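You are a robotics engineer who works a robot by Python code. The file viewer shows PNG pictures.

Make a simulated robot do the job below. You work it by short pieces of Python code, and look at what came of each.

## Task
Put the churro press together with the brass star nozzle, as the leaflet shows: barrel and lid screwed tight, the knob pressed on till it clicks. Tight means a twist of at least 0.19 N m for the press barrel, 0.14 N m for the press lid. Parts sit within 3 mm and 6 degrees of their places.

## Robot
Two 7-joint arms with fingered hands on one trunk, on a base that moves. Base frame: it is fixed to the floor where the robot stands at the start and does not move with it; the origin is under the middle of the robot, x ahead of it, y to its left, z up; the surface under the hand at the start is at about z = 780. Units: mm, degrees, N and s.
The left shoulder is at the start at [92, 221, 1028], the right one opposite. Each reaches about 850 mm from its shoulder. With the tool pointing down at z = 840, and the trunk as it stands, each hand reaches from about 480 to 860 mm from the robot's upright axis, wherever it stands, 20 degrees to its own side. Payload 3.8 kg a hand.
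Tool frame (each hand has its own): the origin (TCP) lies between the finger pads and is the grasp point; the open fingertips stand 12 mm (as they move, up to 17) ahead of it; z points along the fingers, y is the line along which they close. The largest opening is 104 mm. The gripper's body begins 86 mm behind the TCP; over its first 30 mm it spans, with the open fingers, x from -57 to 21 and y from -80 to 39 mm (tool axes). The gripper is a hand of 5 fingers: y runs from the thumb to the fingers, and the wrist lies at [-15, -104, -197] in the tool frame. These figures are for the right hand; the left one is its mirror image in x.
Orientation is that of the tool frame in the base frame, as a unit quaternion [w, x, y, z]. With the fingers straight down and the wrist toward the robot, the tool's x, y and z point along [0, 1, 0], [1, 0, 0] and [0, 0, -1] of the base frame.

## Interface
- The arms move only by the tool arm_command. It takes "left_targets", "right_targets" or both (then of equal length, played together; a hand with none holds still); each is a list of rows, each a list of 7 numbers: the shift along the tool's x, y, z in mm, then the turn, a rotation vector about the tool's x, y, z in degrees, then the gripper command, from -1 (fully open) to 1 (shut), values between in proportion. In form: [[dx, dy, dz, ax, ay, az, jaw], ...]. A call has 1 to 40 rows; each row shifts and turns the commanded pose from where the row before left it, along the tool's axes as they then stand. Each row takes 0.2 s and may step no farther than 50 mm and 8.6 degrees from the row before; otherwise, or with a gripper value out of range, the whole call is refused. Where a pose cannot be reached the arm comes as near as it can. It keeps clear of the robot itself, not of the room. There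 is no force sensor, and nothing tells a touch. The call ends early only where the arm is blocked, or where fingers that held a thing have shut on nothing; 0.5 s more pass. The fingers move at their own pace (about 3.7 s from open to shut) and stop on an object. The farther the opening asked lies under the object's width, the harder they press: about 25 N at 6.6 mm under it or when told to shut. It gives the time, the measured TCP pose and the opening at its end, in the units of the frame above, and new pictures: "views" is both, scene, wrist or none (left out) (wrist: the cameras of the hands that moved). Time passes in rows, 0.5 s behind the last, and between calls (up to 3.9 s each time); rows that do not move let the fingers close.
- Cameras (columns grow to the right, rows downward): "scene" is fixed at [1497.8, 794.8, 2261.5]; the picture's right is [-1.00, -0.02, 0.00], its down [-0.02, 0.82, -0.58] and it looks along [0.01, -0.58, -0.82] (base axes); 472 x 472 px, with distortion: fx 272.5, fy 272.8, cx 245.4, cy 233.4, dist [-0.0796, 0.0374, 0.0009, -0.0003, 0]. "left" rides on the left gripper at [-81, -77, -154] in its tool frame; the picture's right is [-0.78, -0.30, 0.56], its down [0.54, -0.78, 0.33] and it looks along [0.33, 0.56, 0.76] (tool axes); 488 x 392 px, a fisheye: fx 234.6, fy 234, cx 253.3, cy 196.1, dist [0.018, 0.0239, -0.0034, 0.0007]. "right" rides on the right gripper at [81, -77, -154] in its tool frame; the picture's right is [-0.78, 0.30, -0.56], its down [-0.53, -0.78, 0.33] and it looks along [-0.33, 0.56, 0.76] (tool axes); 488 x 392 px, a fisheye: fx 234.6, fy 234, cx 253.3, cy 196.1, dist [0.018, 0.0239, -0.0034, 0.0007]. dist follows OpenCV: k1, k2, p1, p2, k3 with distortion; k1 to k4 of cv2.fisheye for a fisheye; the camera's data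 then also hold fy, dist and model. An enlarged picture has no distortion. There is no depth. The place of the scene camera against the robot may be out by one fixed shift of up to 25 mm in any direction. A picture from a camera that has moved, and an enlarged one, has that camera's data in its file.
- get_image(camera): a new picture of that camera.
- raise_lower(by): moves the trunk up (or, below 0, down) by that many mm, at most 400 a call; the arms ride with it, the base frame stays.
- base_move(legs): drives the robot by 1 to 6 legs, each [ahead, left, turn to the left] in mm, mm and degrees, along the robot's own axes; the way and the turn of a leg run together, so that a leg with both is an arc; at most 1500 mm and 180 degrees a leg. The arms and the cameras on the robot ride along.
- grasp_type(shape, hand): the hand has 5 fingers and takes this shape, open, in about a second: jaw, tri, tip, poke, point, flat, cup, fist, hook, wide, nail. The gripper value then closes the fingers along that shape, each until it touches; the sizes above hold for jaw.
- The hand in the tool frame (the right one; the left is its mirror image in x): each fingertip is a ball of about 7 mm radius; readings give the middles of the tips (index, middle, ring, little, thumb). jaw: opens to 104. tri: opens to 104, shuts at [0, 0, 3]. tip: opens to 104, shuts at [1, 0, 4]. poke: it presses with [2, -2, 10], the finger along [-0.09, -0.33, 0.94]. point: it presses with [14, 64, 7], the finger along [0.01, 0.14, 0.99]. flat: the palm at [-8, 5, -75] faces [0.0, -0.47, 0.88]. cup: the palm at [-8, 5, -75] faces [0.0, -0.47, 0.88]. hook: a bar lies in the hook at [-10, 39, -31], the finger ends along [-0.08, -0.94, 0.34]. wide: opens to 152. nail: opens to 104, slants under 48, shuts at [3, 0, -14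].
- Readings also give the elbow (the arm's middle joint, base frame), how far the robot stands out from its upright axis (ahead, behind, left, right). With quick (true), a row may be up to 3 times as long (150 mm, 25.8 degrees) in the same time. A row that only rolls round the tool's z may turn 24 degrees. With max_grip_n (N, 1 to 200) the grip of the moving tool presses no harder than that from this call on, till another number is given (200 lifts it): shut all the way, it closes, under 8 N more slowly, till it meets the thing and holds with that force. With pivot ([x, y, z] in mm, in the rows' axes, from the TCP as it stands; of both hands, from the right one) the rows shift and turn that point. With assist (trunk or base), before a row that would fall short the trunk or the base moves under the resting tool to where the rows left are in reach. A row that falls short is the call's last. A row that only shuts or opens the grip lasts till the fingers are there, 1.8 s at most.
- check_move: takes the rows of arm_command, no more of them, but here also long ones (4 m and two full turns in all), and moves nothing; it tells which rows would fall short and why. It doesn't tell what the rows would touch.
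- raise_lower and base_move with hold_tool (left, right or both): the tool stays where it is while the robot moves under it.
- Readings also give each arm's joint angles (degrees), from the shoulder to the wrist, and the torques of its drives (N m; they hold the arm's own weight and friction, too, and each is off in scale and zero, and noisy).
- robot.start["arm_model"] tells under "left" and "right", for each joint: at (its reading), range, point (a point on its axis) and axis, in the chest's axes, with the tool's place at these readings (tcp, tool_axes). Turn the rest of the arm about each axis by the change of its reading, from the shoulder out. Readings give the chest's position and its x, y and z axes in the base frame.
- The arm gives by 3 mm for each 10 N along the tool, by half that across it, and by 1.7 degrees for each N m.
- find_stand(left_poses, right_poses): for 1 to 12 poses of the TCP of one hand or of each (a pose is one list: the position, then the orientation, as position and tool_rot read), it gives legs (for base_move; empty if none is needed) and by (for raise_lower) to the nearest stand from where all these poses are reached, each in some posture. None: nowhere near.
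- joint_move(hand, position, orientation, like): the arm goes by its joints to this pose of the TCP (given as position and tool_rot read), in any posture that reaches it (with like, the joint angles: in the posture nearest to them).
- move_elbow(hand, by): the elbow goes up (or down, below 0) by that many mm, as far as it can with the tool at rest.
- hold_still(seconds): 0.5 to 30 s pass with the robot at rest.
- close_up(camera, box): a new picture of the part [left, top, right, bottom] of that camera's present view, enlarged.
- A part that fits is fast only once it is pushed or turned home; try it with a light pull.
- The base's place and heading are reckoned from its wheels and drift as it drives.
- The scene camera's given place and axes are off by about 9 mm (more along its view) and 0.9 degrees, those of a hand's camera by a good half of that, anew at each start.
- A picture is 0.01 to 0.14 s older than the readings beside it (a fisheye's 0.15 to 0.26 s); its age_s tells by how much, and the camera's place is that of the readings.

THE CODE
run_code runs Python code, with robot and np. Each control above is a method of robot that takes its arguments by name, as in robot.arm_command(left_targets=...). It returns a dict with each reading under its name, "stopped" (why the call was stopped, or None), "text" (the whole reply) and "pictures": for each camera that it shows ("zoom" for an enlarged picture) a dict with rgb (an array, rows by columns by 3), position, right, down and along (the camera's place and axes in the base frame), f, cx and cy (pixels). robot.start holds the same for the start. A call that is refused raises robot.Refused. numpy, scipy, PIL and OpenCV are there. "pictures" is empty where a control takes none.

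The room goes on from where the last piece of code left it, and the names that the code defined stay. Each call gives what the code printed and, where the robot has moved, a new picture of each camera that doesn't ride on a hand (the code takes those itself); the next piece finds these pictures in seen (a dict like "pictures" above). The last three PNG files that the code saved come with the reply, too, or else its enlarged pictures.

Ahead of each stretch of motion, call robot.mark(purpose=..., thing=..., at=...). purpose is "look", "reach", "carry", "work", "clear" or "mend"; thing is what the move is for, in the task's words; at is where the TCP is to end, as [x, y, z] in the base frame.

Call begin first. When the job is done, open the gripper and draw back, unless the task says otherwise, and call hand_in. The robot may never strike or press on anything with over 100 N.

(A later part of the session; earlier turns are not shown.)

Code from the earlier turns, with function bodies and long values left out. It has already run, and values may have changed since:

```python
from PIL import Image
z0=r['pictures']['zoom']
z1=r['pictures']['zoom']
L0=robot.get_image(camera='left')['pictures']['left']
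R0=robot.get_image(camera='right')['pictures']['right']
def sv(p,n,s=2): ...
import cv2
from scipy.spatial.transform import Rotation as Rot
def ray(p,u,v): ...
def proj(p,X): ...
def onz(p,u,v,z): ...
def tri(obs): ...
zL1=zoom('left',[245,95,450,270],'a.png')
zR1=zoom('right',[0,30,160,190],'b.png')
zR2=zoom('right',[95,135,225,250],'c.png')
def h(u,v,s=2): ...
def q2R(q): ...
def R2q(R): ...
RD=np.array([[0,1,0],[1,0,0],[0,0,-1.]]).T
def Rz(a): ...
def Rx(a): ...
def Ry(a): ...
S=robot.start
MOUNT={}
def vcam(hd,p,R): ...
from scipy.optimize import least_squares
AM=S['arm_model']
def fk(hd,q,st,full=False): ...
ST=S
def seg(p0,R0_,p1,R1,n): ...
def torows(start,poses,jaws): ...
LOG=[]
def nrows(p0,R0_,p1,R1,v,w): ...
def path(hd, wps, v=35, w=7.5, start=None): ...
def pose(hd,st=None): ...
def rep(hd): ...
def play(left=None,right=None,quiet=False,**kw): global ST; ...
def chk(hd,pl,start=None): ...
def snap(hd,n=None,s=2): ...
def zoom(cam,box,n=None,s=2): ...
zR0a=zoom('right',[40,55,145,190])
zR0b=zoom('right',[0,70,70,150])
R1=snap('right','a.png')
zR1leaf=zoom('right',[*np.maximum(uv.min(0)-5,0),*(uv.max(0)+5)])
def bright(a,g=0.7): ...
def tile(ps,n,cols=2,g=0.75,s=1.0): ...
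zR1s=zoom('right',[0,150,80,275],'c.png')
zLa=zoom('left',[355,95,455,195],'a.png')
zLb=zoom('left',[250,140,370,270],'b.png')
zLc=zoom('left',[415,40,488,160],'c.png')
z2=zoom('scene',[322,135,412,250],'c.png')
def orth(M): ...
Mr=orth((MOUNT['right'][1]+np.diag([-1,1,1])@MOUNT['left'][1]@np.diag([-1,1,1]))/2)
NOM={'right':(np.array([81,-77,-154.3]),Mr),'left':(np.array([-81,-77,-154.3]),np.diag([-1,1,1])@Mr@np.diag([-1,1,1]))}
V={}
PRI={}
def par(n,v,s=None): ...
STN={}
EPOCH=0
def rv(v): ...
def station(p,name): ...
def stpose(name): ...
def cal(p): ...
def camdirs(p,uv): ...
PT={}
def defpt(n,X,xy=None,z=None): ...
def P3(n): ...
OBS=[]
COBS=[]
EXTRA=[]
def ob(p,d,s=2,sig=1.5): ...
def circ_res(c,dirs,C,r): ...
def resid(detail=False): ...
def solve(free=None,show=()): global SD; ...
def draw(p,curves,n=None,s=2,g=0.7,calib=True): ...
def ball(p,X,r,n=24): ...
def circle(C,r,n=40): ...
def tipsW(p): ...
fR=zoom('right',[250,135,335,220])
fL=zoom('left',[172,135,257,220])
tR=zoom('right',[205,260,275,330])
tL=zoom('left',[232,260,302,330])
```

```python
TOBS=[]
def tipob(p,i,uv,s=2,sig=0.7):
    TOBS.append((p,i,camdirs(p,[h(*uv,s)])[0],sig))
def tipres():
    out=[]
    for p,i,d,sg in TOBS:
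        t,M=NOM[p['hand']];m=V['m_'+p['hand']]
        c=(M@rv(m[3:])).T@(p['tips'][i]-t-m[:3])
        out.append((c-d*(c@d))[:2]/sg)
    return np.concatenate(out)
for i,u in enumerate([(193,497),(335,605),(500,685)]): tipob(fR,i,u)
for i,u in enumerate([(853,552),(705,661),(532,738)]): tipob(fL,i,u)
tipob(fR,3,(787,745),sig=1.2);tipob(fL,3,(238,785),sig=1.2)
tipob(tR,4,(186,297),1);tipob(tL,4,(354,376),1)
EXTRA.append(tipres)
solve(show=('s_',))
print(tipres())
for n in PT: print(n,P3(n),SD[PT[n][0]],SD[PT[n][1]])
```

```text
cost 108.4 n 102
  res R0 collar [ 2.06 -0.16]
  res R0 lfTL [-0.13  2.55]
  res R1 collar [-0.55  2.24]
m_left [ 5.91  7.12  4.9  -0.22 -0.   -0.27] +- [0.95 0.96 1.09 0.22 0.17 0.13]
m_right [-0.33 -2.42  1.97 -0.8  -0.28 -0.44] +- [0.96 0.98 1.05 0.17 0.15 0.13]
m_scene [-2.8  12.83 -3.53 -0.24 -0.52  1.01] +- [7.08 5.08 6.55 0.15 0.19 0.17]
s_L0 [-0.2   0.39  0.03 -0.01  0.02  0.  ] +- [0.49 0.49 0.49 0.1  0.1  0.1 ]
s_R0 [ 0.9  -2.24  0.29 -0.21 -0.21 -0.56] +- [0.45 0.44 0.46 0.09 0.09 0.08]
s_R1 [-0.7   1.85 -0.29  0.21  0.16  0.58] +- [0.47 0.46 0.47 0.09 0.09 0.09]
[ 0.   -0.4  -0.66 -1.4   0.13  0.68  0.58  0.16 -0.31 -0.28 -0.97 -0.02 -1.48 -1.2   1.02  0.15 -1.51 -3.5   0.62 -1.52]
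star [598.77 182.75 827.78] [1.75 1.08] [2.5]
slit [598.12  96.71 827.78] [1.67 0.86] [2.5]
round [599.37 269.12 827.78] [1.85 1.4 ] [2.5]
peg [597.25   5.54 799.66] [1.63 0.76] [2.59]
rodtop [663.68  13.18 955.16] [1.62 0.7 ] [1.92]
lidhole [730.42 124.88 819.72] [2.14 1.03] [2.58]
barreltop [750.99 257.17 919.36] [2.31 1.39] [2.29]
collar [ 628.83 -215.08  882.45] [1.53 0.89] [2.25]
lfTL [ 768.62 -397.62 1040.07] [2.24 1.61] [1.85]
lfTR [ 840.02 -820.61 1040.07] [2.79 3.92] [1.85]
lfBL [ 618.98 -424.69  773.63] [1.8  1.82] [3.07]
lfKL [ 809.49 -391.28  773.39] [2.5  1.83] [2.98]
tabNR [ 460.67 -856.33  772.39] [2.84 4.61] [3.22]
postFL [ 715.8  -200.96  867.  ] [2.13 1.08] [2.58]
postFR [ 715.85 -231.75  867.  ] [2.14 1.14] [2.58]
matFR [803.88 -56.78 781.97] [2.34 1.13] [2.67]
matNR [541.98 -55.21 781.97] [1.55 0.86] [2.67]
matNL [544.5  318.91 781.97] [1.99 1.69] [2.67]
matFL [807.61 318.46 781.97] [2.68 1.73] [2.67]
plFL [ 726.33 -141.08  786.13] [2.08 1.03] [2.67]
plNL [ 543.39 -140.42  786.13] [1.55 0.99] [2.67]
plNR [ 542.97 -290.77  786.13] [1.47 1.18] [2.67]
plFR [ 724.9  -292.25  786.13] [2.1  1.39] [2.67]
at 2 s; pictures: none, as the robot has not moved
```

```python
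def kmap(c,k,inv=False):
    # c: Nx3 camera-frame vectors; k[0]: % scale of angle, k[1]: % scale of tangent
    c=np.atleast_2d(c).astype(float);r=np.hypot(c[:,0],c[:,1])+1e-12;t=np.arctan2(r,c[:,2])
    if not inv: t=t*(1+k[0]/100);t=np.arctan2(np.sin(t)*(1+k[1]/100),np.cos(t))
    else: t=np.arctan2(np.sin(t)/(1+k[1]/100),np.cos(t));t=t/(1+k[0]/100)
    return np.stack([np.sin(t)*c[:,0]/r,np.sin(t)*c[:,1]/r,np.cos(t)],1)
proj0,ray0,cal0=proj,ray,cal
I3=dict(position=np.zeros(3),right=np.array([1.,0,0]),down=np.array([0,1.,0]),along=np.array([0,0,1.]))
def proj(p,X):
    if 'k' not in p: return proj0(p,X)
    A=np.stack([p['right'],p['down'],p['along']],1)
    c=kmap((np.atleast_2d(np.array(X,float))-p['position'])@A,p['k'])
    return proj0({**p,**I3},c)
def ray(p,u,v):
    if 'k' not in p: return ray0(p,u,v)
    A=np.stack([p['right'],p['down'],p['along']],1)
    return p['position'],A@kmap(ray0({**p,**I3},u,v)[1],p['k'],True)[0]
def cal(p):
    d=cal0(p);d['k']=V['k_'+p['hand']];return d
def tipres():
    out=[]
    for p,i,d,sg in TOBS:
        t,M=NOM[p['hand']];m=V['m_'+p['hand']];d=kmap(d,V['k_'+p['hand']],True)[0]
        c=(M@rv(m[3:])).T@(p['tips'][i]-t-m[:3])
        out.append((c-d*(c@d))[:2]/sg)
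    return np.concatenate(out)
EXTRA[-1]=tipres
circ_res0=circ_res
def circ_res(c,dirs,C,r): return circ_res0(c,kmap(dirs,c['k'],True),C,r)
for sg in ([2,.001],[.001,2],[2,2]):
    for hd in ('left','right','scene'): V.pop('k_'+hd,None);par('k_'+hd,[0,0],sg)
    solve(show=('s_','k_','tabNR','mat_z','collar'));print(tipres())
```

```text
cost 98.6 n 102
  res R0 collar [ 2.7  -0.07]
  res R0 lfTL [-0.15  3.11]
  res R1 collar [-0.73  2.73]
m_left [ 5.07  8.61  7.51 -0.43 -0.49 -0.29] +- [0.97 1.21 1.55 0.24 0.25 0.13]
m_right [-0.35 -0.03  5.7  -0.94  0.1  -0.38] +- [0.93 1.15 1.41 0.18 0.18 0.13]
m_scene [ -9.88   8.   -19.71  -0.13  -0.97   0.87] +- [ 8.77  7.78 11.16  0.15  0.3   0.18]
s_L0 [-0.15  0.37  0.03  0.01  0.01  0.03] +- [0.49 0.5  0.49 0.1  0.1  0.1 ]
s_R0 [ 0.87 -1.88  0.22 -0.19 -0.2  -0.52] +- [0.45 0.45 0.46 0.09 0.09 0.09]
s_R1 [-0.71  1.51 -0.21  0.17  0.15  0.52] +- [0.47 0.47 0.47 0.09 0.09 0.09]
collar_xy [ 629.34 -215.69] +- [1.53 1.01]
collar_z [882.56] +- [2.27]
tabNR_xy [ 457.83 -866.85] +- [2.93 5.38]
tabNR_z [771.46] +- [3.24]
mat_z [782.45] +- [2.68]
k_left [-1.19 -0.  ] +- [0.45 0.  ]
k_right [-1.34  0.  ] +- [0.33 0.  ]
k_scene [-1.64 -0.  ] +- [0.77 0.  ]
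[-0.1  -0.36 -0.74 -1.31  0.06  0.77  0.71  0.15 -0.07 -0.32 -0.62 -0.11 -1.42 -1.13  1.22  0.12 -1.14 -2.16 -0.01 -1.04]
cost 107.1 n 102
  res R0 lfBL [-0.87  2.09]
  res R0 lfTL [0.05 2.56]
  res R1 collar [-0.45  2.18]
m_left [ 6.06  7.49  5.27 -0.25 -0.   -0.28] +- [0.97 1.17 1.37 0.23 0.17 0.13]
m_right [-0.05 -2.86  1.53 -0.79 -0.25 -0.45] +- [1.06 1.22 1.36 0.18 0.16 0.13]
m_scene [ -8.46   6.05 -10.04  -0.32  -0.83   1.01] +- [7.97 7.83 9.48 0.16 0.29 0.18]
s_L0 [-0.19  0.41 -0.   -0.01  0.02  0.  ] +- [0.49 0.5  0.49 0.1  0.1  0.1 ]
s_R0 [ 0.87 -2.22  0.31 -0.21 -0.2  -0.55] +- [0.46 0.45 0.46 0.09 0.09 0.09]
s_R1 [-0.68  1.81 -0.27  0.2   0.14  0.58] +- [0.47 0.47 0.47 0.09 0.09 0.09]
collar_xy [ 629.35 -215.23] +- [1.63 0.94]
collar_z [881.64] +- [2.38]
tabNR_xy [ 461.47 -858.86] +- [2.93 5.06]
tabNR_z [771.06] +- [3.44]
mat_z [780.87] +- [2.9]
k_left [-0.   -0.05] +- [0.   0.56]
k_right [-0.    0.31] +- [0.   0.44]
k_scene [-0.   -1.06] +- [0.   0.89]
[-0.02 -0.38 -0.69 -1.37  0.1   0.71  0.6   0.09 -0.32 -0.32 -1.02 -0.06 -1.51 -1.18  0.96  0.14 -1.49 -3.6   0.71 -1.25]
cost 96.4 n 102
  res R0 collar [ 2.3  -0.19]
  res R0 lfBL [-0.83  2.09]
  res R0 lfTL [0.17 3.3 ]
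  res R1 collar [-0.58  2.7 ]
m_left [ 5.33  8.68  7.64 -0.39 -0.44 -0.3 ] +- [1.02 1.31 1.66 0.25 0.25 0.14]
m_right [ 0.42 -0.72  5.04 -0.96  0.22 -0.38] +- [1.05 1.24 1.48 0.18 0.19 0.13]
m_scene [-13.39   6.63 -18.25  -0.16  -1.17   0.89] +- [ 8.92  8.42 11.4   0.17  0.32  0.18]
s_L0 [-0.14  0.35  0.01  0.01  0.01  0.03] +- [0.49 0.5  0.49 0.1  0.1  0.1 ]
s_R0 [ 0.78 -1.81  0.28 -0.19 -0.17 -0.51] +- [0.46 0.45 0.47 0.09 0.09 0.09]
s_R1 [-0.64  1.45 -0.24  0.15  0.13  0.51] +- [0.47 0.47 0.47 0.09 0.09 0.09]
collar_xy [ 629.65 -216.23] +- [1.59 1.07]
collar_z [882.35] +- [2.32]
tabNR_xy [ 458.86 -869.01] +- [2.98 5.55]
tabNR_z [770.42] +- [3.37]
mat_z [781.73] +- [2.83]
k_left [-1.11 -0.14] +- [0.47 0.6 ]
k_right [-1.57  0.84] +- [0.36 0.49]
k_scene [-1.33 -0.68] +- [0.95 1.09]
[-0.11 -0.32 -0.75 -1.26  0.05  0.83  0.69  0.14 -0.11 -0.33 -0.68 -0.11 -1.43 -1.09  1.17  0.11 -0.96 -2.24  0.05 -0.95]
at 2 s; pictures: none, as the robot has not moved
```

```python
for hd in ('left','right','scene'): V.pop('k_'+hd,None);par('k_'+hd,[0,0],[.3,.001])
for a,b in (((zL1,348,604),(zLb,671.5,501.5)),((zL1,552,196),(zLa,232,302)),((zL1,669,448),(zLa,419,711))):
    print(camdirs(a[0],[h(*a[1:])])*100,camdirs(b[0],[h(*b[1:])])*100)
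print('fisheye vs zoom')
for a,b in (((R1,229,306),(zR1leaf,43,560)),((R1,603,218),(zR1leaf,936,379)),((R1,141,355),(zR1s,899,245)),((R0,404,355),(zR2,835,398)),((R0,127,287),(zR0a,411,695))):
    print(camdirs(a[0],[h(*a[1:])])*100,camdirs(b[0],[h(*b[1:])])*100)
def rect(p,dirv,f=400,W=900,H=700,calib=False):
    c=cal(p) if calib else p
    a=np.array(dirv,float);a/=np.linalg.norm(a);r=np.cross(a,[0,0,1.]);r/=np.linalg.norm(r);d=np.cross(a,r)
    u,v=np.meshgrid(np.arange(W)-W/2,np.arange(H)-H/2)
    D=(u[...,None]*r+v[...,None]*d+f*a).reshape(-1,3)
    uv=proj(c,c['position']+D).reshape(H,W,2).astype(np.float32)
    return dict(rgb=cv2.remap(p['rgb'],uv[...,0],uv[...,1],cv2.INTER_CUBIC),position=c['position'],right=r,down=d,along=a,f=f,cx=W/2,cy=H/2)
a=rect(R0,[1,-.8,0],600,1100,800);b=rect(R1,[1,-.8,0],600,1100,800)
sv(a,'a.png',1);sv(b,'b.png',1)
```

```text
[[36.13  5.02 93.11]] [[36.13  4.94 93.11]]
[[ 50.33 -35.15  78.94]] [[ 50.3  -35.25  78.91]]
[[ 61.19 -10.73  78.36]] [[ 61.15 -10.59  78.41]]
fisheye vs zoom
[[-55.05 -17.21  81.69]] [[-55.04 -17.26  81.69]]
[[ 19.75 -36.08  91.15]] [[ 20.14 -35.8   91.18]]
[[-69.26  -7.15  71.78]] [[-69.14  -7.15  71.89]]
[[-21.75  -7.97  97.28]] [[-21.43  -8.02  97.35]]
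[[-70.61 -19.68  68.02]] [[-70.62 -19.75  67.99]]
at 2 s; pictures: a.png, b.png
```

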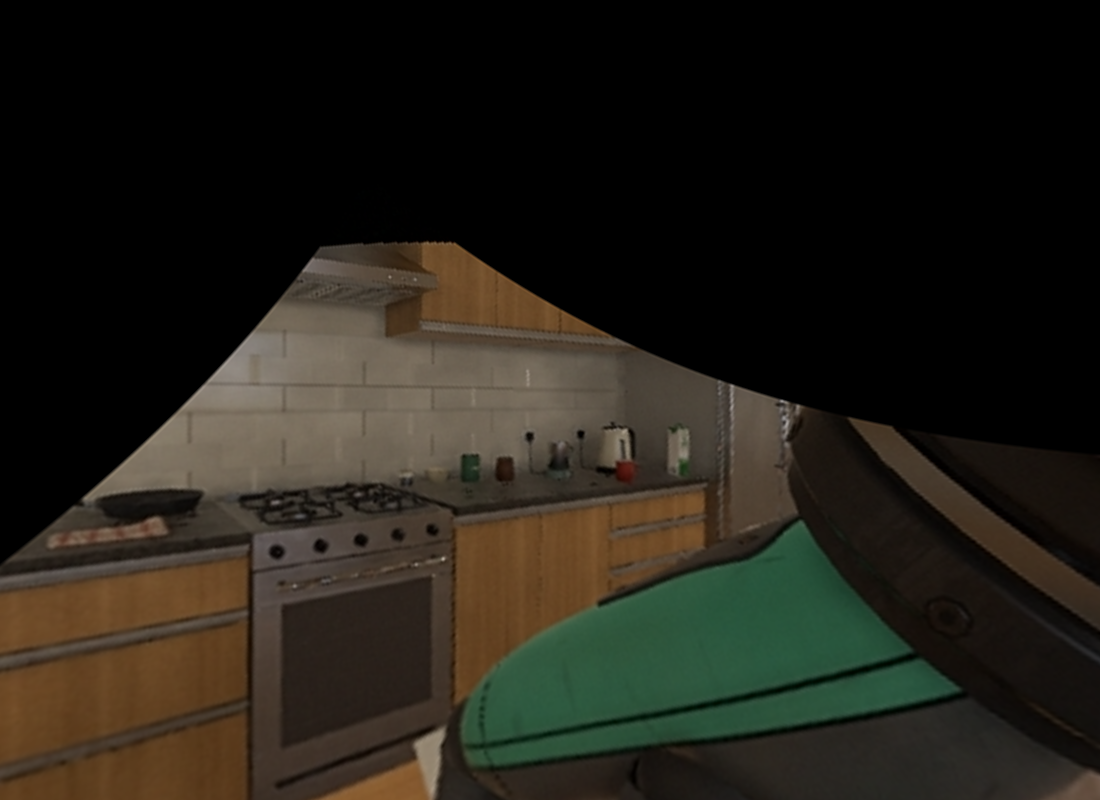

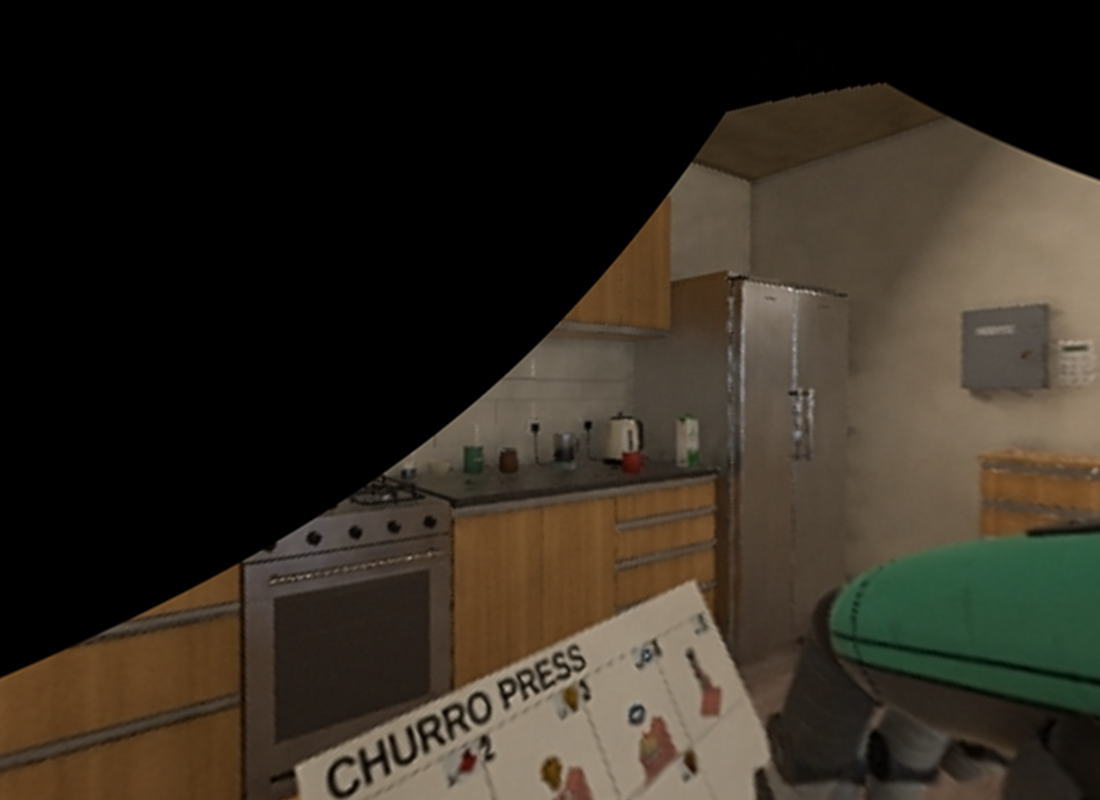

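```python
def back(rp,p,uv):
    o,d=ray(rp,*uv);u,v=proj(p,o+d*100)[0];return (u,v)
fa=dict(k1=(277,552),k2=(320,545),k3=(361,540),k4=(397,535),k5=(432,530),wTL=(281,604),wTR=(431,576),wBR=(430,697),wBL=(283,749),pg1=(530,437),pg2=(581,435),cup=(625,471))
fb=dict(k2=(313,538),k3=(355,532),k4=(394,526),k5=(430,521),wTL=(273,598),wTR=(429,569),wBR=(428,700),wBL=(275,756),pg1=(535,428),pg2=(587,425),cup=(632,463))
fl=dict(k1=(98,285),k2=(151,223),k3=(208,157),k4=(271,85),wTL=(120,378),wTR=(331,151),wBR=(317,416),wBL=(152,563))
for n in fa:
    o,d=ray(a,*fa[n]);defpt(n,o+d*((2050 if n[0] in 'kw' else 2500)-o[0])/d[0],z='knobs_z' if n[0]=='k' else None)
ob(R0,{n:back(a,R0,u) for n,u in fa.items()},1,.4)
ob(R1,{n:back(b,R1,u) for n,u in fb.items()},1,.4)
ob(zLc,fl,2,2)
SC=robot.start['pictures']['scene'];SC['hand']='scene';SC['st']='scene'
ob(SC,dict(cup=(179.5,75)),1,.7)
solve(show=('s_','k_','tabNR','mat_z','collar'));print(tipres())
for n in STN: PRI['s_'+n]=(np.zeros(6),np.array([2,2,2,.5,.5,.5]))
solve(show=('s_','k_','tabNR','mat_z','collar'));print(tipres())
for n in fa: print(n,P3(n))
for st in (S,ST):
  for hd in ('left','right'):
    p,R=fk(hd,st[hd+'_joint angles'],st);p2,R2=pose(hd,st);print(hd,p-p2,np.degrees(Rot.from_matrix(R@R2.T).as_rotvec()))
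print(R1['position'],zR1s['position'],R1['along']*100,zR1s['along']*100)
```

```text
cost 152.4 n 134
  res R0 wBR [-2.51  1.04]
  res R0 wBL [-2.05  0.42]
  res R1 wBR [ 1.16 -2.74]
  res R1 wBL [ 1.67 -5.16]
m_left [ 4.93  6.79  4.74 -0.28 -0.22 -0.29] +- [0.92 1.05 1.17 0.2  0.18 0.13]
m_right [-2.13 -1.4   3.76 -0.6  -0.47 -0.4 ] +- [0.86 1.02 1.15 0.15 0.14 0.13]
m_scene [-4.06  8.97 -7.87 -0.31 -0.48  0.91] +- [6.78 5.28 7.15 0.14 0.18 0.16]
s_L0 [-0.1   0.32  0.21  0.    0.    0.01] +- [0.49 0.49 0.49 0.1  0.1  0.1 ]
s_R0 [ 0.78 -1.91  0.34 -0.23 -0.08 -0.81] +- [0.43 0.42 0.45 0.09 0.08 0.08]
s_R1 [-0.68  1.58 -0.52  0.12  0.07  0.85] +- [0.46 0.45 0.47 0.09 0.08 0.08]
collar_xy [ 628.   -214.38] +- [1.49 0.91]
collar_z [883.86] +- [2.2]
tabNR_xy [ 460.4 -853.3] +- [2.6  4.53]
tabNR_z [774.85] +- [3.13]
mat_z [784.95] +- [2.6]
k_left [-0.29  0.  ] +- [0.24 0.  ]
k_right [-0.51 -0.  ] +- [0.17 0.  ]
k_scene [-0.18 -0.  ] +- [0.28 0.  ]
[ 0.11 -0.51 -0.4  -1.4   0.54  0.74  0.67  0.43 -0.07 -0.1  -0.57  0.09 -1.13 -1.18  1.35  0.2  -1.95 -2.65  0.09 -1.98]
cost 51.2 n 134
  res R0 wBR [-2.64  0.8 ]
  res R0 wBL [-2.4   0.37]
  res R1 wBR [ 1.27 -2.07]
  res R1 wBL [ 1.88 -4.63]
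m_left [ 5.42  6.66  5.49 -0.08 -0.22 -0.3 ] +- [1.23 1.33 1.45 0.35 0.32 0.29]
m_right [-1.7  -1.72  4.57 -0.32 -0.28 -0.03] +- [1.18 1.21 1.37 0.3  0.27 0.26]
m_scene [-2.69  6.08 -9.3  -0.32 -0.39  0.98] +- [8.31 7.23 8.31 0.15 0.22 0.21]
s_L0 [ 0.76  0.33  0.71 -0.11  0.05 -0.08] +- [1.77 1.81 1.61 0.35 0.34 0.32]
s_R0 [-0.05 -2.8   1.05 -0.22  0.1  -0.57] +- [1.35 1.32 1.4  0.29 0.29 0.27]
s_R1 [-0.68  2.39 -1.48  0.29  0.25  1.31] +- [1.51 1.53 1.43 0.3  0.29 0.28]
collar_xy [ 629.03 -214.41] +- [2.04 1.59]
collar_z [884.07] +- [2.81]
tabNR_xy [ 463.1  -848.21] +- [3.67 5.59]
tabNR_z [776.64] +- [3.72]
mat_z [785.3] +- [3.34]
k_left [-0.01  0.  ] +- [0.25 0.  ]
k_right [-0.08 -0.  ] +- [0.19 0.  ]
k_scene [ 0.01 -0.  ] +- [0.28 0.  ]
[ 0.29  0.34 -0.08 -0.56  1.02  1.51  0.5   0.45 -0.35  0.03 -0.98  0.28 -0.74 -0.87  1.01  0.29 -0.88 -1.08  0.18 -1.24]
k1 [2157.7  -679.38  832.34]
k2 [2162.86 -798.24  832.34]
k3 [2157.52 -914.63  832.34]
k4 [ 2155.58 -1031.32   832.34]
k5 [ 2155.06 -1149.85   832.34]
wTL [2174.22 -695.9   681.72]
wTR [ 2140.78 -1139.15   687.78]
wBR [ 2120.84 -1124.     301.3 ]
wBL [2134.77 -687.81  292.64]
pg1 [ 2636.64 -1909.34  1074.26]
pg2 [ 2448.82 -2057.88  1089.55]
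cup [ 2237.01 -2125.17   938.67]
left [-0.5   1.55  1.1 ] [0.15 0.09 0.07]
right [0.49 0.29 1.98] [ 0.03 -0.04  0.05]
left [-0.83  1.12  1.32] [ 0.08  0.07 -0.02]
right [-0.8  -0.84  2.33] [0.03 0.03 0.12]
[ 441.8 -310.7 1244.7] [ 441.8 -310.7 1244.7] [ 37.15 -68.16 -63.03] [ 37.15 -68.16 -63.03]
at 2 s; pictures: none, as the robot has not moved
```

```python
def still(t=0.5):
    global ST
    ST=robot.hold_still(seconds=t);LOG.append({k:v for k,v in ST.items() if k!='pictures'});return ST
def shift(p,q):
    g=lambda x:cv2.cvtColor(x['rgb'],cv2.COLOR_RGB2GRAY).astype(np.float32)
    return cv2.phaseCorrelate(g(p),g(q),cv2.createHanningWindow(g(p).shape[::-1],cv2.CV_32F))
t1=zoom('right',[0,150,80,275]);print(shift(zR1s,t1),t1['age_s'])
still();rep('right')
t2=zoom('right',[0,150,80,275],'a.png');print(shift(zR1s,t2),t2['age_s'],t2['position'],t2['along']*100)
```

```text
((-0.005098594076770269, -0.01314429870652134), 0.9861350537109375) 0.223
right t 2.2 pos [ 481.1 -438.6 1108.3] err [ 1.1  1.4 -1.7] rot err [0.09 0.11 0.06] gap 103.7 stopped None
   q [33.2, 108.7, 19.2, 112.7, 79.6, -89.4, 57.0] tq [5.82, 10.65, 7.02, -2.77, -0.66, 0.64, 0.05] elbow [87.6, -493.9, 1131.3]
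((-45.66366723025794, 13.527015115498102), 0.56607075390625) 0.235 [ 440.8 -310.1 1243.8] [ 36.87 -68.36 -62.99]
at 2 s; pictures: scene, a.png
```

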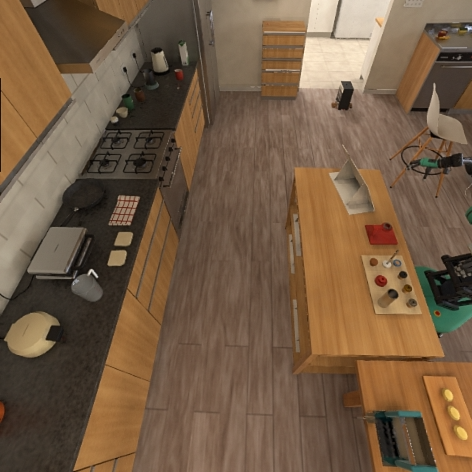

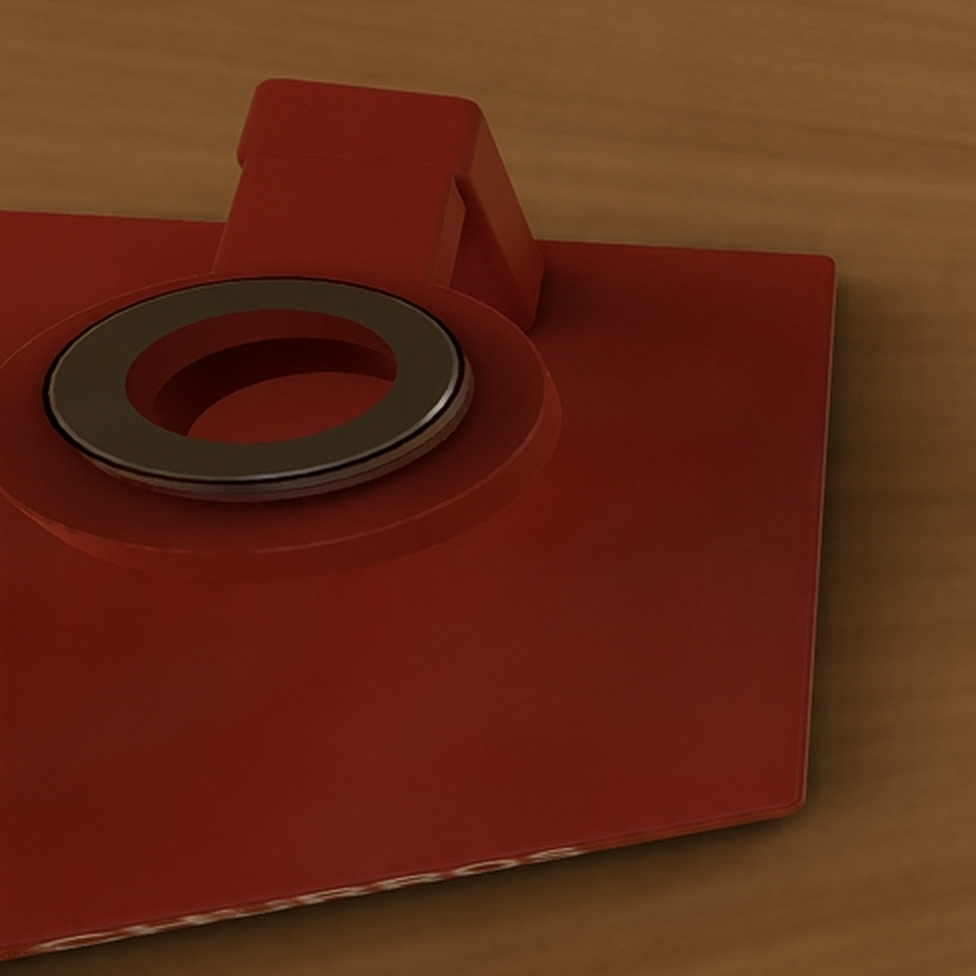

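```python
zR2s=t2;station(zR2s,'R2')
zR2l=zoom('right',[105,60,305,232],'a.png');station(zR2l,'R2')
zR2o=zoom('right',[130,0,340,90],'b.png',2.5);station(zR2o,'R2')
R2=snap('right');station(R2,'R2')
ob(zR2s,dict(collar=(263,374,2),plFR=(836,256,3),plNR=(806,806,3),postFL=(260,77,4),postFR=(481,97,4)))
for n in STN: PRI['s_'+n]=(np.zeros(6),np.array([.6,.6,.6,.1,.1,.1]))
PRI['s_R1']=(np.zeros(6),np.array([10,10,10,3,3,3]))
```

```text
station R2 cam-vs-tool [-1.5  -0.18  0.46] [-0.07  0.01 -0.14]
at 2 s; pictures: a.png, b.png
```

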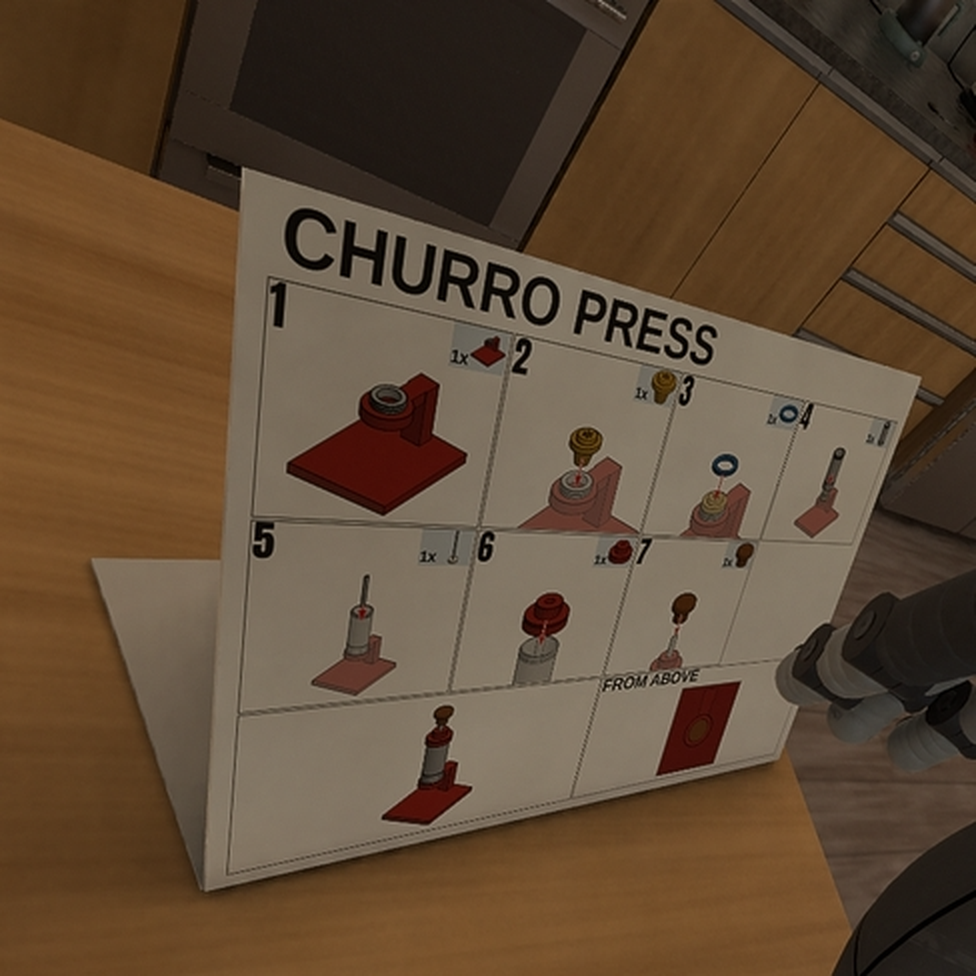

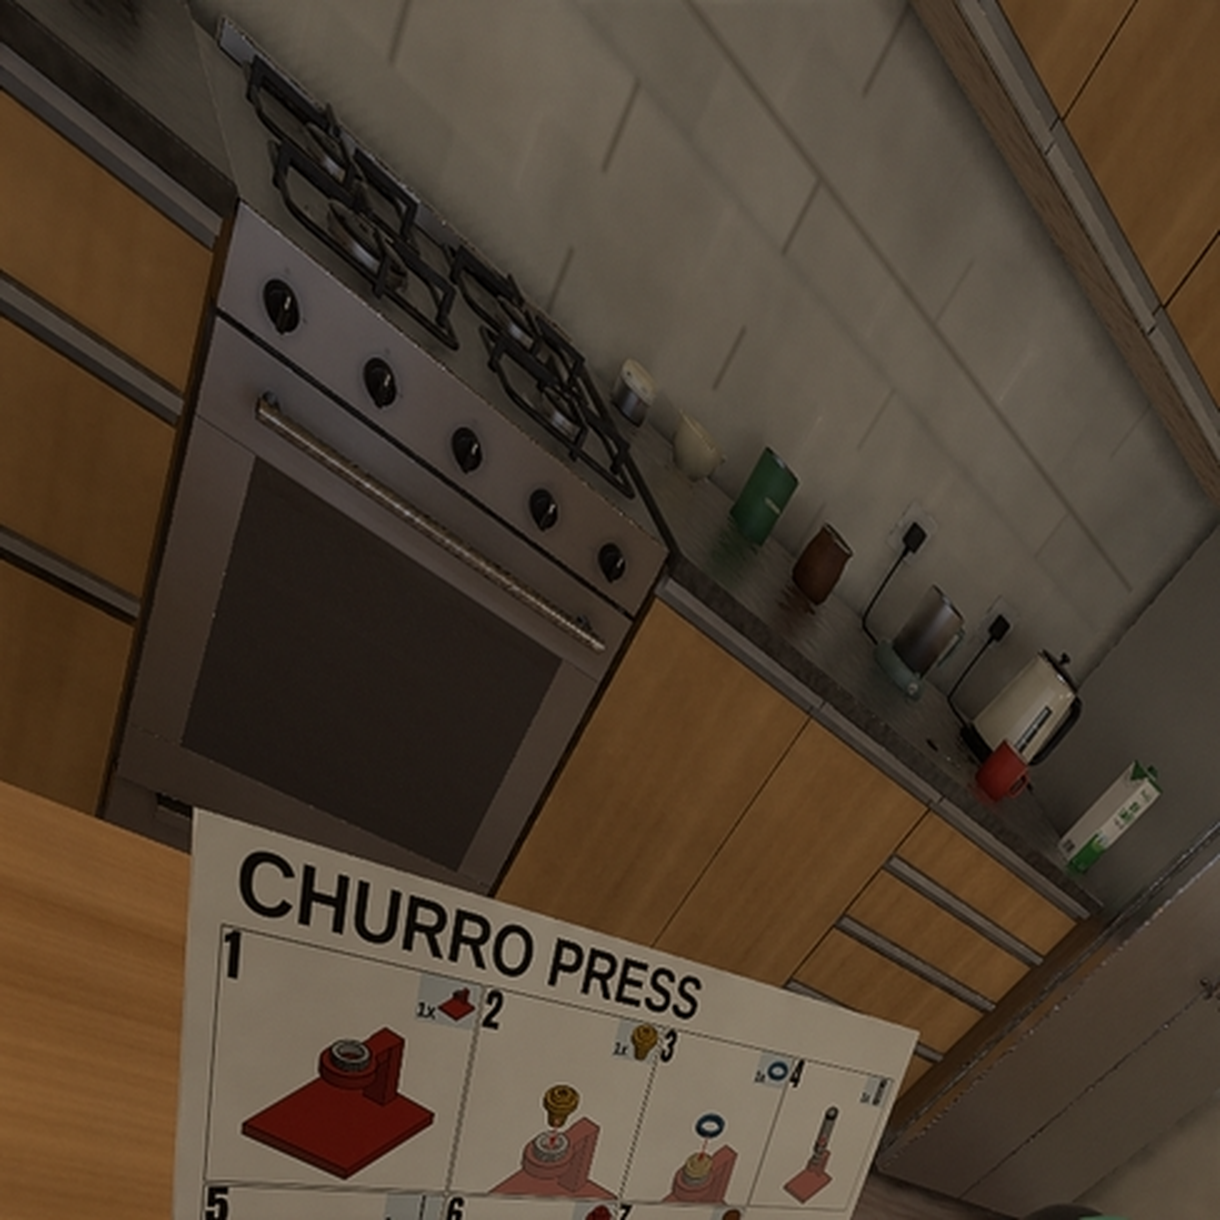

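```python
OBS[:]=[o for o in OBS if o[0]['st']!='R1']
V.pop('s_R1');PRI.pop('s_R1')
for q in (fR,tR): q['st']='R2'
ob(zR2l,dict(lfKL=(90,559),lfBL=(204,891),lfTL=(244,168),lfTR=(921,377)),sig=2)
ob(zR2o,dict(k1=(282,305),k2=(380,382),k3=(467,449),k4=(543,508),k5=(611,562),wTL=(257,456),wTR=(562,659),wBR=(459,870),wBL=(181,746),pg1=(914,537),pg2=(998,627),cup=(1001,773,4)),2.5,2)
solve(show=('s_','k_'));print(tipres())
for n in list(PT)[:23]: print(n,P3(n),SD[PT[n][0]],SD[PT[n][1]])
def rad(p,uv,n,z=None,s=2):
    C=P3(n);X=onz(cal(p),*h(*uv,s),C[2] if z is None else z);return round(float(np.linalg.norm((X-C)[:2])),1)
def sil(p,uv,xy,s=2):
    # ray's nearest approach to a vertical axis: radius, z
    o,d=ray(cal(p),*h(*uv,s));t=((np.array(xy[:2])-o[:2])@d[:2])/(d[:2]@d[:2]);X=o+t*d
    return round(float(np.linalg.norm(X[:2]-xy[:2])),1),round(float(X[2]),1)
def oncyl(p,uv,xy,r,s=2):
    o,d=ray(cal(p),*h(*uv,s));e=o[:2]-xy[:2];A=d[:2]@d[:2];B=e@d[:2];D=B*B-A*(e@e-r*r)
    if D<0: return None
    return [round(float(o[2]+d[2]*(-B+k*np.sqrt(D))/A),1) for k in(-1,1)]
print('collar hole',rad(zR2,(533,362),'collar'),rad(zR2,(650,378),'collar'),'outer',rad(zR2,(500,360),'collar'),rad(zR2,(679,378),'collar'))
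print('flange',sil(zLb,(637,453),P3('star')),sil(zLb,(735,455),P3('star')),sil(zLb,(622,565),P3('star')),'boss',rad(zLb,(622,503),'star'),rad(zLb,(726,503),'star'))
print('flange z', oncyl(z0,(660,597),P3('star'),24),oncyl(z0,(655,605),P3('star'),24),oncyl(zR1,(215,688),P3('star'),24),oncyl(zR1,(222,700),P3('star'),24))
print('ring',rad(zLa,(330,715),'peg'),rad(zLa,(508,705),'peg'),'inner',rad(zLa,(357,715),'peg'),rad(zLa,(478,705),'peg'),'peg',rad(zLa,(369,713),'peg'))
print('barrel',sil(zLb,(300,180),P3('barreltop')),sil(zLb,(180,292),P3('barreltop')),'inner',rad(zLb,(84,180),'barreltop'),rad(zLb,(219,130),'barreltop'),'skirt',sil(zLb,(385,262),P3('barreltop')),sil(zLb,(280,372),P3('barreltop')))
print('rod',sil(zLa,(221,450),P3('rodtop')),sil(zLa,(271,450),P3('rodtop')),'piston',sil(zLa,(182,608),P3('rodtop')),sil(zLa,(349,592),P3('rodtop')))
print('lid',sil(zLb,(555,170),P3('lidhole')),sil(zLb,(760,105),P3('lidhole')),'boss',sil(zLb,(580,140),P3('lidhole')),sil(zLb,(704,95),P3('lidhole')))
kn=tri([(cal(zLa),*h(127,421)),(cal(zR0a),*h(706,448)),(cal(z0),*h(275,260))]);print('knob',kn,sil(zLa,(57,440),kn[0]),sil(zLa,(199,405),kn[0]),'stem',sil(zR0a,(672,503),kn[0]),sil(zR0a,(750,508),kn[0]))
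```

```text
cost 25.6 n 132
m_left [ 5.28  6.6   5.05 -0.13 -0.18 -0.32] +- [0.91 1.01 1.13 0.2  0.18 0.13]
m_right [-0.71 -0.39  4.85 -0.69 -0.11  0.2 ] +- [0.79 0.89 1.05 0.15 0.14 0.13]
m_scene [-10.89   0.86 -14.92  -0.43  -0.4    0.92] +- [6.64 5.25 7.13 0.15 0.18 0.16]
s_L0 [-0.    0.06  0.07 -0.01  0.   -0.  ] +- [0.58 0.59 0.58 0.1  0.1  0.1 ]
s_R0 [-0.04 -0.12  0.02 -0.03  0.03 -0.04] +- [0.5  0.48 0.53 0.09 0.08 0.07]
k_left [0.07 0.  ] +- [0.24 0.  ]
k_right [-0.11 -0.  ] +- [0.17 0.  ]
k_scene [0.07 0.  ] +- [0.28 0.  ]
s_R2 [ 0.05  0.07 -0.07  0.01 -0.02  0.04] +- [0.53 0.52 0.55 0.09 0.08 0.08]
[ 0.07  0.31 -0.25 -0.67  0.91  1.3   0.5   0.46 -0.34  0.   -0.95  0.24 -0.74 -0.99  1.05  0.26 -0.32 -0.36  0.13 -1.39]
star [598.13 182.51 833.37] [1.62 1.18] [2.33]
slit [597.7   97.29 833.37] [1.55 0.97] [2.33]
round [598.64 267.74 833.37] [1.71 1.49] [2.33]
peg [596.9    7.26 805.05] [1.52 0.87] [2.4]
rodtop [662.73  14.18 958.21] [1.49 0.81] [1.79]
lidhole [728.57 125.47 825.64] [1.98 1.13] [2.41]
barreltop [748.94 256.06 924.45] [2.11 1.47] [2.16]
collar [ 627.33 -210.95  886.16] [1.4  0.89] [2.08]
lfTL [ 766.34 -390.03 1042.29] [2.04 1.48] [1.71]
lfTR [ 840.49 -802.42 1042.29] [2.47 3.58] [1.71]
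lfBL [ 619.34 -416.58  780.09] [1.64 1.71] [2.85]
lfKL [ 806.59 -381.88  780.22] [2.28 1.72] [2.76]
tabNR [ 463.85 -839.75  778.64] [2.56 4.4 ] [3.01]
postFL [ 712.17 -196.26  872.45] [1.95 1.05] [2.37]
postFR [ 712.57 -226.9   872.45] [1.95 1.09] [2.37]
matFR [801.17 -53.75 788.05] [2.18 1.17] [2.48]
matNR [542.3  -52.59 788.05] [1.46 0.92] [2.48]
matNL [544.19 316.84 788.05] [1.83 1.75] [2.48]
matFL [804.41 316.65 788.05] [2.45 1.79] [2.48]
plFL [ 723.94 -137.34  790.8 ] [2.   1.13] [2.52]
plNL [ 543.64 -137.09  790.8 ] [1.46 1.  ] [2.52]
plNR [ 543.19 -286.37  790.8 ] [1.36 1.13] [2.52]
plFR [ 722.96 -285.96  790.8 ] [1.95 1.32] [2.52]
collar hole 15.0 15.8 outer 23.3 23.9
flange (1.8, 875.0) (22.1, 838.1) (23.3, 825.1) boss 14.3 15.3
flange z [825.4, 764.8] [817.2, 757.7] [829.5, 779.7] [820.4, 769.5]
ring 23.4 22.4 inner 16.1 15.1 peg 12.9
barrel (28.0, 862.1) (28.4, 870.1) inner 25.5 24.9 skirt (29.1, 790.8) (28.7, 792.5)
rod (6.9, 894.5) (5.6, 888.5) piston (25.1, 808.1) (24.4, 798.2)
lid (32.6, 820.0) (33.9, 792.9) boss (20.6, 825.4) (19.8, 811.8)
knob (array([748.02,   9.97, 818.24]), [0.5, 0.5, 0.2]) (23.8, 823.6) (23.7, 816.5) stem (13.1, 780.3) (14.7, 787.5)
at 2 s; pictures: none, as the robot has not moved
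```

```python
def PZ(p,yaw,tilt=0): return [*map(float,p),*R2q(Rz(yaw)@Ry(-tilt)@RD)]
lp=[PZ([598,182,825],-10),PZ([597,7,808],-25),PZ([749,256,900],0),PZ([729,125,820],-10),PZ([748,10,820],-20),PZ([627,-211,895],-45),PZ([627,-211,990],20),PZ([627,-211,990],-120),PZ([627,-211,1180],-45),PZ([627,-211,1040],20),PZ([627,-211,1040],-120)]
print(robot.find_stand(left_poses=lp,right_poses=[PZ([560,-265,805],20,45)])['text'])
for q in lp:
    print(q[:3],chk('left',path('left',[(q[:3],q2R(q[3:]),-1)],v=50,w=8.5)).split('left fingertips')[0])
def ik(hd,p,R,st,q0=None,n=6,marg=3):
    rg=np.array(AM[hd]['range']);lo=rg[:,0]+marg;hi=rg[:,1]-marg;best=None
    rs=np.random.RandomState(0)
    for k in range(n):
        x0=np.clip(np.array(q0 if q0 is not None else st[hd+'_joint angles'])+(k>0)*rs.randn(7)*35,lo+1,hi-1)
        def f(q):
            a,B=fk(hd,q,st);return np.concatenate([a-p,200*Rot.from_matrix(B@R.T).as_rotvec(),(q-x0)*0.003])
        s=least_squares(f,x0,bounds=(lo,hi),max_nfev=40);e=np.linalg.norm(s.fun[:6])
        if best is None or e<best[0]: best=(e,s.x)
        if e<.3: break
    return best
print('base front',onz(cal(L0),*h(805,690),250),onz(cal(L0),*h(900,603),250),onz(cal(R0),*h(100,600),250),onz(cal(R0),*h(100,600),350),onz(cal(L0),*h(900,603),350))
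```

```text
legs: [[150.0, -150.0, 0.0], [0.0, 0.0, -15.0]]
by: 100.0
[598.0, 182.0, 825.0] every row is in reach

[597.0, 7.0, 808.0] every row is in reach

[749.0, 256.0, 900.0] every row is in reach

[729.0, 125.0, 820.0] every row is in reach

[748.0, 10.0, 820.0] every row is in reach

[627.0, -211.0, 895.0] every row is in reach

[627.0, -211.0, 990.0] left hand would fall short: row 10 (row 10: joint 2 at its end (1 is at the shoulder); short by 45.0 mm and 2.0 degrees; no clear posture reaches the last pose from here; it does with the base 71.0 mm ahead and -71.0 to the left; it does with the tool turned by [-13.0, -27.0, 0.0] degrees about the base axes; with assist the robot looks for a place from which the rows are in reach)

[627.0, -211.0, 990.0] left hand would fall short: row 13, 14, 15 (row 13: the arm is stretched; short by 22.0 mm and 5.0 degrees; no clear posture reaches the last pose from here; it does with the base 200.0 mm ahead and 0.0 to the left; with assist the robot looks for a place from which the rows are in reach)

[627.0, -211.0, 1180.0] left hand would fall short: row 9, 10 (row 9: the arm is stretched; short by 31.0 mm and 3.0 degrees; no clear posture reaches the last pose from here; it does with the base 100.0 mm ahead and 0.0 to the left and the trunk moved by 150.0; it does with the tool turned by [-21.0, -21.0, 0.0] degrees about the base axes; with assist the robot looks for a place from which the rows are in reach)

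[627.0, -211.0, 1040.0] left hand would fall short: row 9, 10 (row 9: joint 2 at its end (1 is at the shoulder); short by 8.0 mm and 0.0 degrees; no clear posture reaches the last pose from here; it does with the base 71.0 mm ahead and -71.0 to the left; it does with the tool turned by [-13.0, -27.0, 0.0] degrees about the base axes; with assist the robot looks for a place from which the rows are in reach)

[627.0, -211.0, 1040.0] left hand would fall short: row 12, 13, 14, 15 (row 12: the arm is stretched; short by 4.0 mm and 1.0 degrees; no clear posture reaches the last pose from here; it does with the base 200.0 mm ahead and 0.0 to the left; with assist the robot looks for a place from which the rows are in reach)

base front [169.76 241.5  250.  ] [238.41   0.46 250.  ] [238.75 -43.83 250.  ] [257.5  -61.17 350.  ] [254.84  14.98 350.  ]
at 2 s; pictures: scene
```

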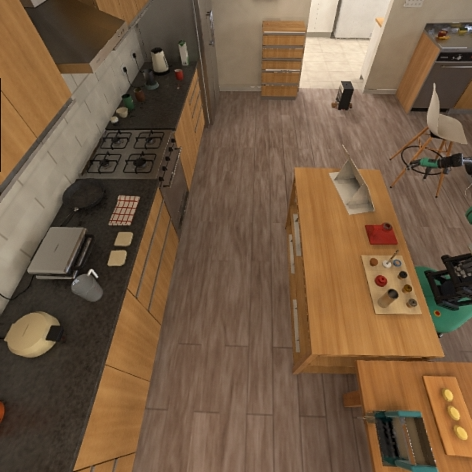

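```python
import time
_AX={hd:np.array(AM[hd]['axis'])/np.linalg.norm(AM[hd]['axis'],axis=1)[:,None] for hd in AM}
_PT={hd:np.array(AM[hd]['point']) for hd in AM}
def fk(hd,q,st,full=False):
    m=AM[hd];R=np.eye(3);t=np.zeros(3);P=[];A=[]
    for i in range(7):
        a=_AX[hd][i];p=_PT[hd][i];P.append(R@p+t);A.append(R@a)
        Ri=rv(a*(q[i]-m['at'][i]));t=R@(p-Ri@p)+t;R=R@Ri
    C=np.array(st['chest axes']).T;c=np.array(st['chest position'])
    pos=C@(R@np.array(m['tcp'])+t)+c;RR=C@R@np.array(m['tool_axes']).T
    if full: return pos,RR,np.array(P)@C.T+c,np.array(A)@C.T
    return pos,RR
def ik(hd,p,R,st,q0=None,n=6,marg=3):
    rg=np.array(AM[hd]['range']);lo=rg[:,0]+marg;hi=rg[:,1]-marg;lo[3]=15;best=None
    rs=np.random.RandomState(0)
    for k in range(n):
        q=np.clip(np.array(q0 if q0 is not None else st[hd+'_joint angles'])+(k>0)*rs.randn(7)*40,lo+1,hi-1)
        for it in range(60):
            a,B,P,A=fk(hd,q,st,True)
            e=np.concatenate([p-a,200*cv2.Rodrigues(R@B.T)[0][:,0]]);en=np.linalg.norm(e)
            if en<.2: break
            J=np.concatenate([np.cross(A,a-P),200*A],1).T;w=np.ones(7)
            for _ in range(3):
                Jw=J*w;dq=np.degrees(Jw.T@np.linalg.solve(Jw@Jw.T+25*np.eye(6),e))
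                bad=((q>=hi-1e-6)&(dq>0))|((q<=lo+1e-6)&(dq<0))
                if not bad.any(): break
                w[bad]=0
            q=np.clip(q+dq*min(1,15/(np.abs(dq).max()+1e-9)),lo,hi)
        if best is None or en<best[0]: best=(en,q)
        if en<.3: break
    return best
def vst(dx,dy,dz,yaw=0,bow=16.8):
    st=dict(ST);st['chest position']=Rz(yaw)@np.array([54.5*bow/16.8,0,1040+dz])+[dx,dy,0];st['chest axes']=(Rz(yaw)@Ry(bow)).T;return st
t0=time.time()
for cfg in [(100,-200,0,0),(100,-200,80,0),(100,-200,80,0,5),(100,-280,80,0),(100,-280,80,0,5),(100,-280,0,0)]:
    st=vst(*cfg);print(cfg,[round(ik('left',np.array(q[:3]),q2R(q[3:]),st,n=3)[0]) for q in lp[:6]+[PZ([663,14,940],-10),PZ([627,-211,1180],-20),PZ([650,-80,1180],-15)]])
    for z in (990,1040):
        print('  ',z,''.join('#' if ik('left',np.array([627,-211,z]),Rz(y)@RD,st,n=3)[0]<1 else '.' for y in range(150,-200,-10)))
print(time.time()-t0)
print('chair legs',onz(cal(z2),*h(663,433),0),onz(cal(z2),*h(662,206),0))
```

```text
(100, -200, 0, 0) [0, 0, 0, 0, 0, 0, 0, 0, 0]
   990 .....###########################...
   1040 ......#########################....
(100, -200, 80, 0) [0, 0, 0, 0, 0, 0, 0, 0, 0]
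   990 ...###############################.
   1040 ....############################...
(100, -200, 80, 0, 5) [0, 0, 0, 0, 0, 0, 0, 0, 0]
   990 ....############################...
   1040 .....##########################....
(100, -280, 80, 0) [0, 0, 0, 0, 0, 0, 0, 0, 0]
   990 #.#################################
   1040 ..###############################..
(100, -280, 80, 0, 5) [0, 0, 0, 0, 0, 0, 0, 0, 0]
   990 ..###############################..
   1040 ...############################....
(100, -280, 0, 0) [0, 0, 0, 0, 0, 0, 0, 0, 0]
   990 ...#############################...
   1040 .....##########################....
3.8614890575408936
chair legs [ -128.23 -1415.96     0.  ] [ -269.6  -1900.56     0.  ]
at 2 s; pictures: none, as the robot has not moved
```

```python
im=R0['rgb'].copy()
cands=[(Rz(15)@Ry(-40)@RD,(255,0,0)),(Rz(0)@Ry(-45)@RD,(0,255,0)),(Rz(25)@Ry(-50)@RD,(0,128,255)),(Rz(15)@Ry(-50)@RD@Rz(-20),(255,255,0))]
st=vst(100,-220,60)
for R,c in cands:
    vc=vcam('right',[562,-265,800],R);print(vc['position'],'wrist',np.array([562,-265,800])+R@[-15,-104,-197],ik('right',np.array([562,-265,800.]),R,st))
    for z,r in ((872,36),(886,24),(1008,28),(1075,6),(1110,22)):
        uv=proj(vc,circle([627,-211,z],r));cv2.polylines(im,[uv.round().astype(np.int32)],True,c,1)
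sv({'rgb':im},'a.png')
```

```text
[ 387.86 -226.67  869.78] wrist [ 366.61 -332.88  884.06] (np.float64(0.0008921323677730116), array([ 28.88,  48.26, -62.98, 135.92, -40.58, -59.42,  76.49]))
[ 398.23 -182.9   855.72] wrist [ 349.16 -280.    865.76] (np.float64(54.70735817013106), array([-63.  , 144.  ,  38.75, 140.09, -13.91, -90.54, 128.48]))
[ 375.04 -261.59  841.23] wrist [ 370.98 -370.62  846.96] (np.float64(0.10126873546258672), array([ -8.18,  27.74, -26.14, 131.89, -40.92, -15.55,  51.73]))
[ 371.95 -263.11  823.25] wrist [ 371.59 -367.44  855.7 ] (np.float64(0.0002902852379234651), array([ -0.46,  37.68, -34.02, 133.1 , -45.97, -23.52,  49.18]))
at 2 s; pictures: a.png
```

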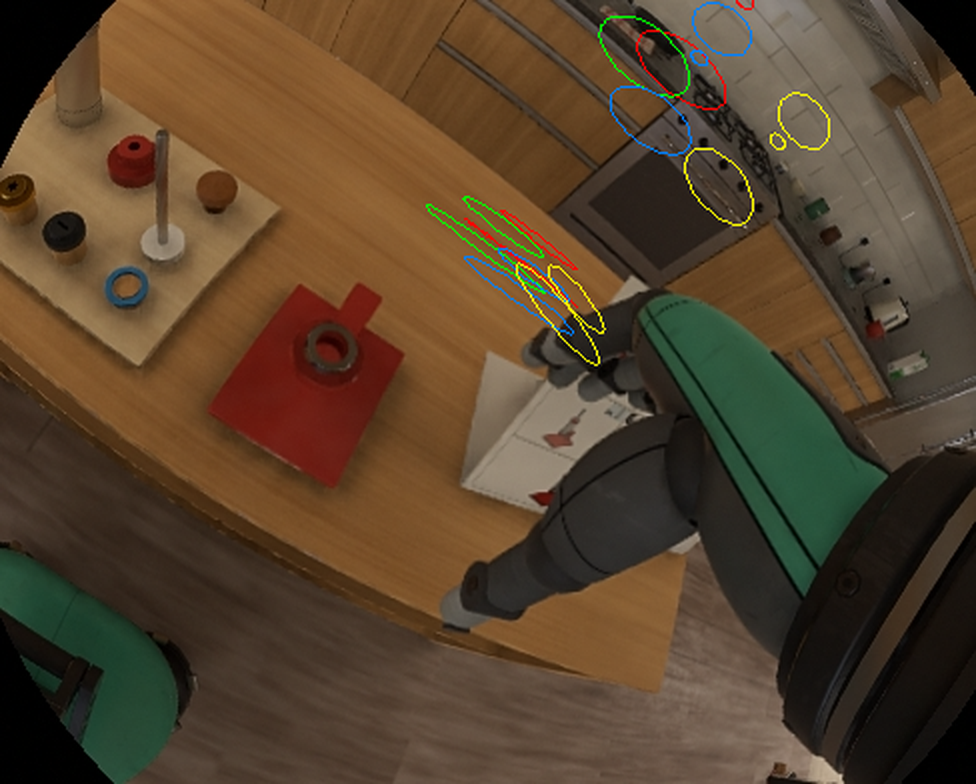

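```python
def do(f,**k):
    global ST
    ST=f(**k);LOG.append({k:v for k,v in ST.items() if k!='pictures'});return ST
robot.mark(purpose='reach',thing='brass star nozzle',at=[598,182,826])
do(robot.base_move,legs=[[85,-205,0]]);print(ST['stopped'],ST['robot x, y, heading'])
do(robot.raise_lower,by=70);print(ST['stopped'])
do(robot.grasp_type,shape='tri',hand='left')
do(robot.grasp_type,shape='poke',hand='right')
print(ST['text'])
EPOCH=1
par('e_0',[0,0,0],[8,8,.7])
L1=snap('left','a.png');R3=snap('right','b.png');station(L1,'L1');station(R3,'R3')
```

```text
None [89.2, -206.1, 0.4]
None
time_s: 8.4
left_position: [565.9, 24.6, 1219.1]
left_tool_rot: [-0.001, 0.705, 0.709, 0.0]
left_finger_gap: 102.1
left_shape: tri
left_fingertips: [[-7.4, 57.9, 3.0], [9.4, 58.9, 3.7], [25.1, -7.0, -55.2], [36.4, -8.1, -61.8], [-0.2, -60.1, 1.6]]
left_joint angles: [110.7, 49.0, -46.3, 101.7, 76.3, -115.1, 43.0]
left_joint torques: [16.05, -1.18, 6.44, -0.56, -0.24, 0.86, -0.24]
left_elbow: [348.0, 223.7, 1165.1]
right_position: [568.7, -644.6, 1179.4]
right_tool_rot: [0.093, 0.885, 0.453, 0.048]
right_finger_gap: 0.0
right_shape: poke
right_fingertips: [[1.3, 6.9, 5.4], [-9.2, -3.3, -43.9], [-25.7, -6.6, -51.8], [-39.6, -8.9, -57.0], [10.2, -0.5, -38.5]]
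right_joint angles: [19.9, 113.0, 19.9, 109.6, 80.3, -82.9, 59.0]
right_joint torques: [7.07, 9.78, 7.37, -3.14, -0.65, 0.54, 0.04]
right_elbow: [157.6, -690.2, 1232.8]
trunk travel left (down, up): [-191.0, 265.0]
robot x, y, heading: [89.2, -205.9, 0.4]
stands out: [556.0, 384.0, 507.0, 562.0]
chest position: [109.0, -206.1, 1116.1]
chest axes: [[0.9829, 0.0049, -0.1841], [-0.005, 1.0, 0.0], [0.1841, 0.0009, 0.9829]]
station L1 cam-vs-tool [-1.8  -0.78 -0.94] [-0.2   0.04 -0.07]
station R3 cam-vs-tool [-0.95  1.23 -0.98] [ 0.09  0.04 -0.05]
at 8 s; pictures: scene, a.png, b.png
```

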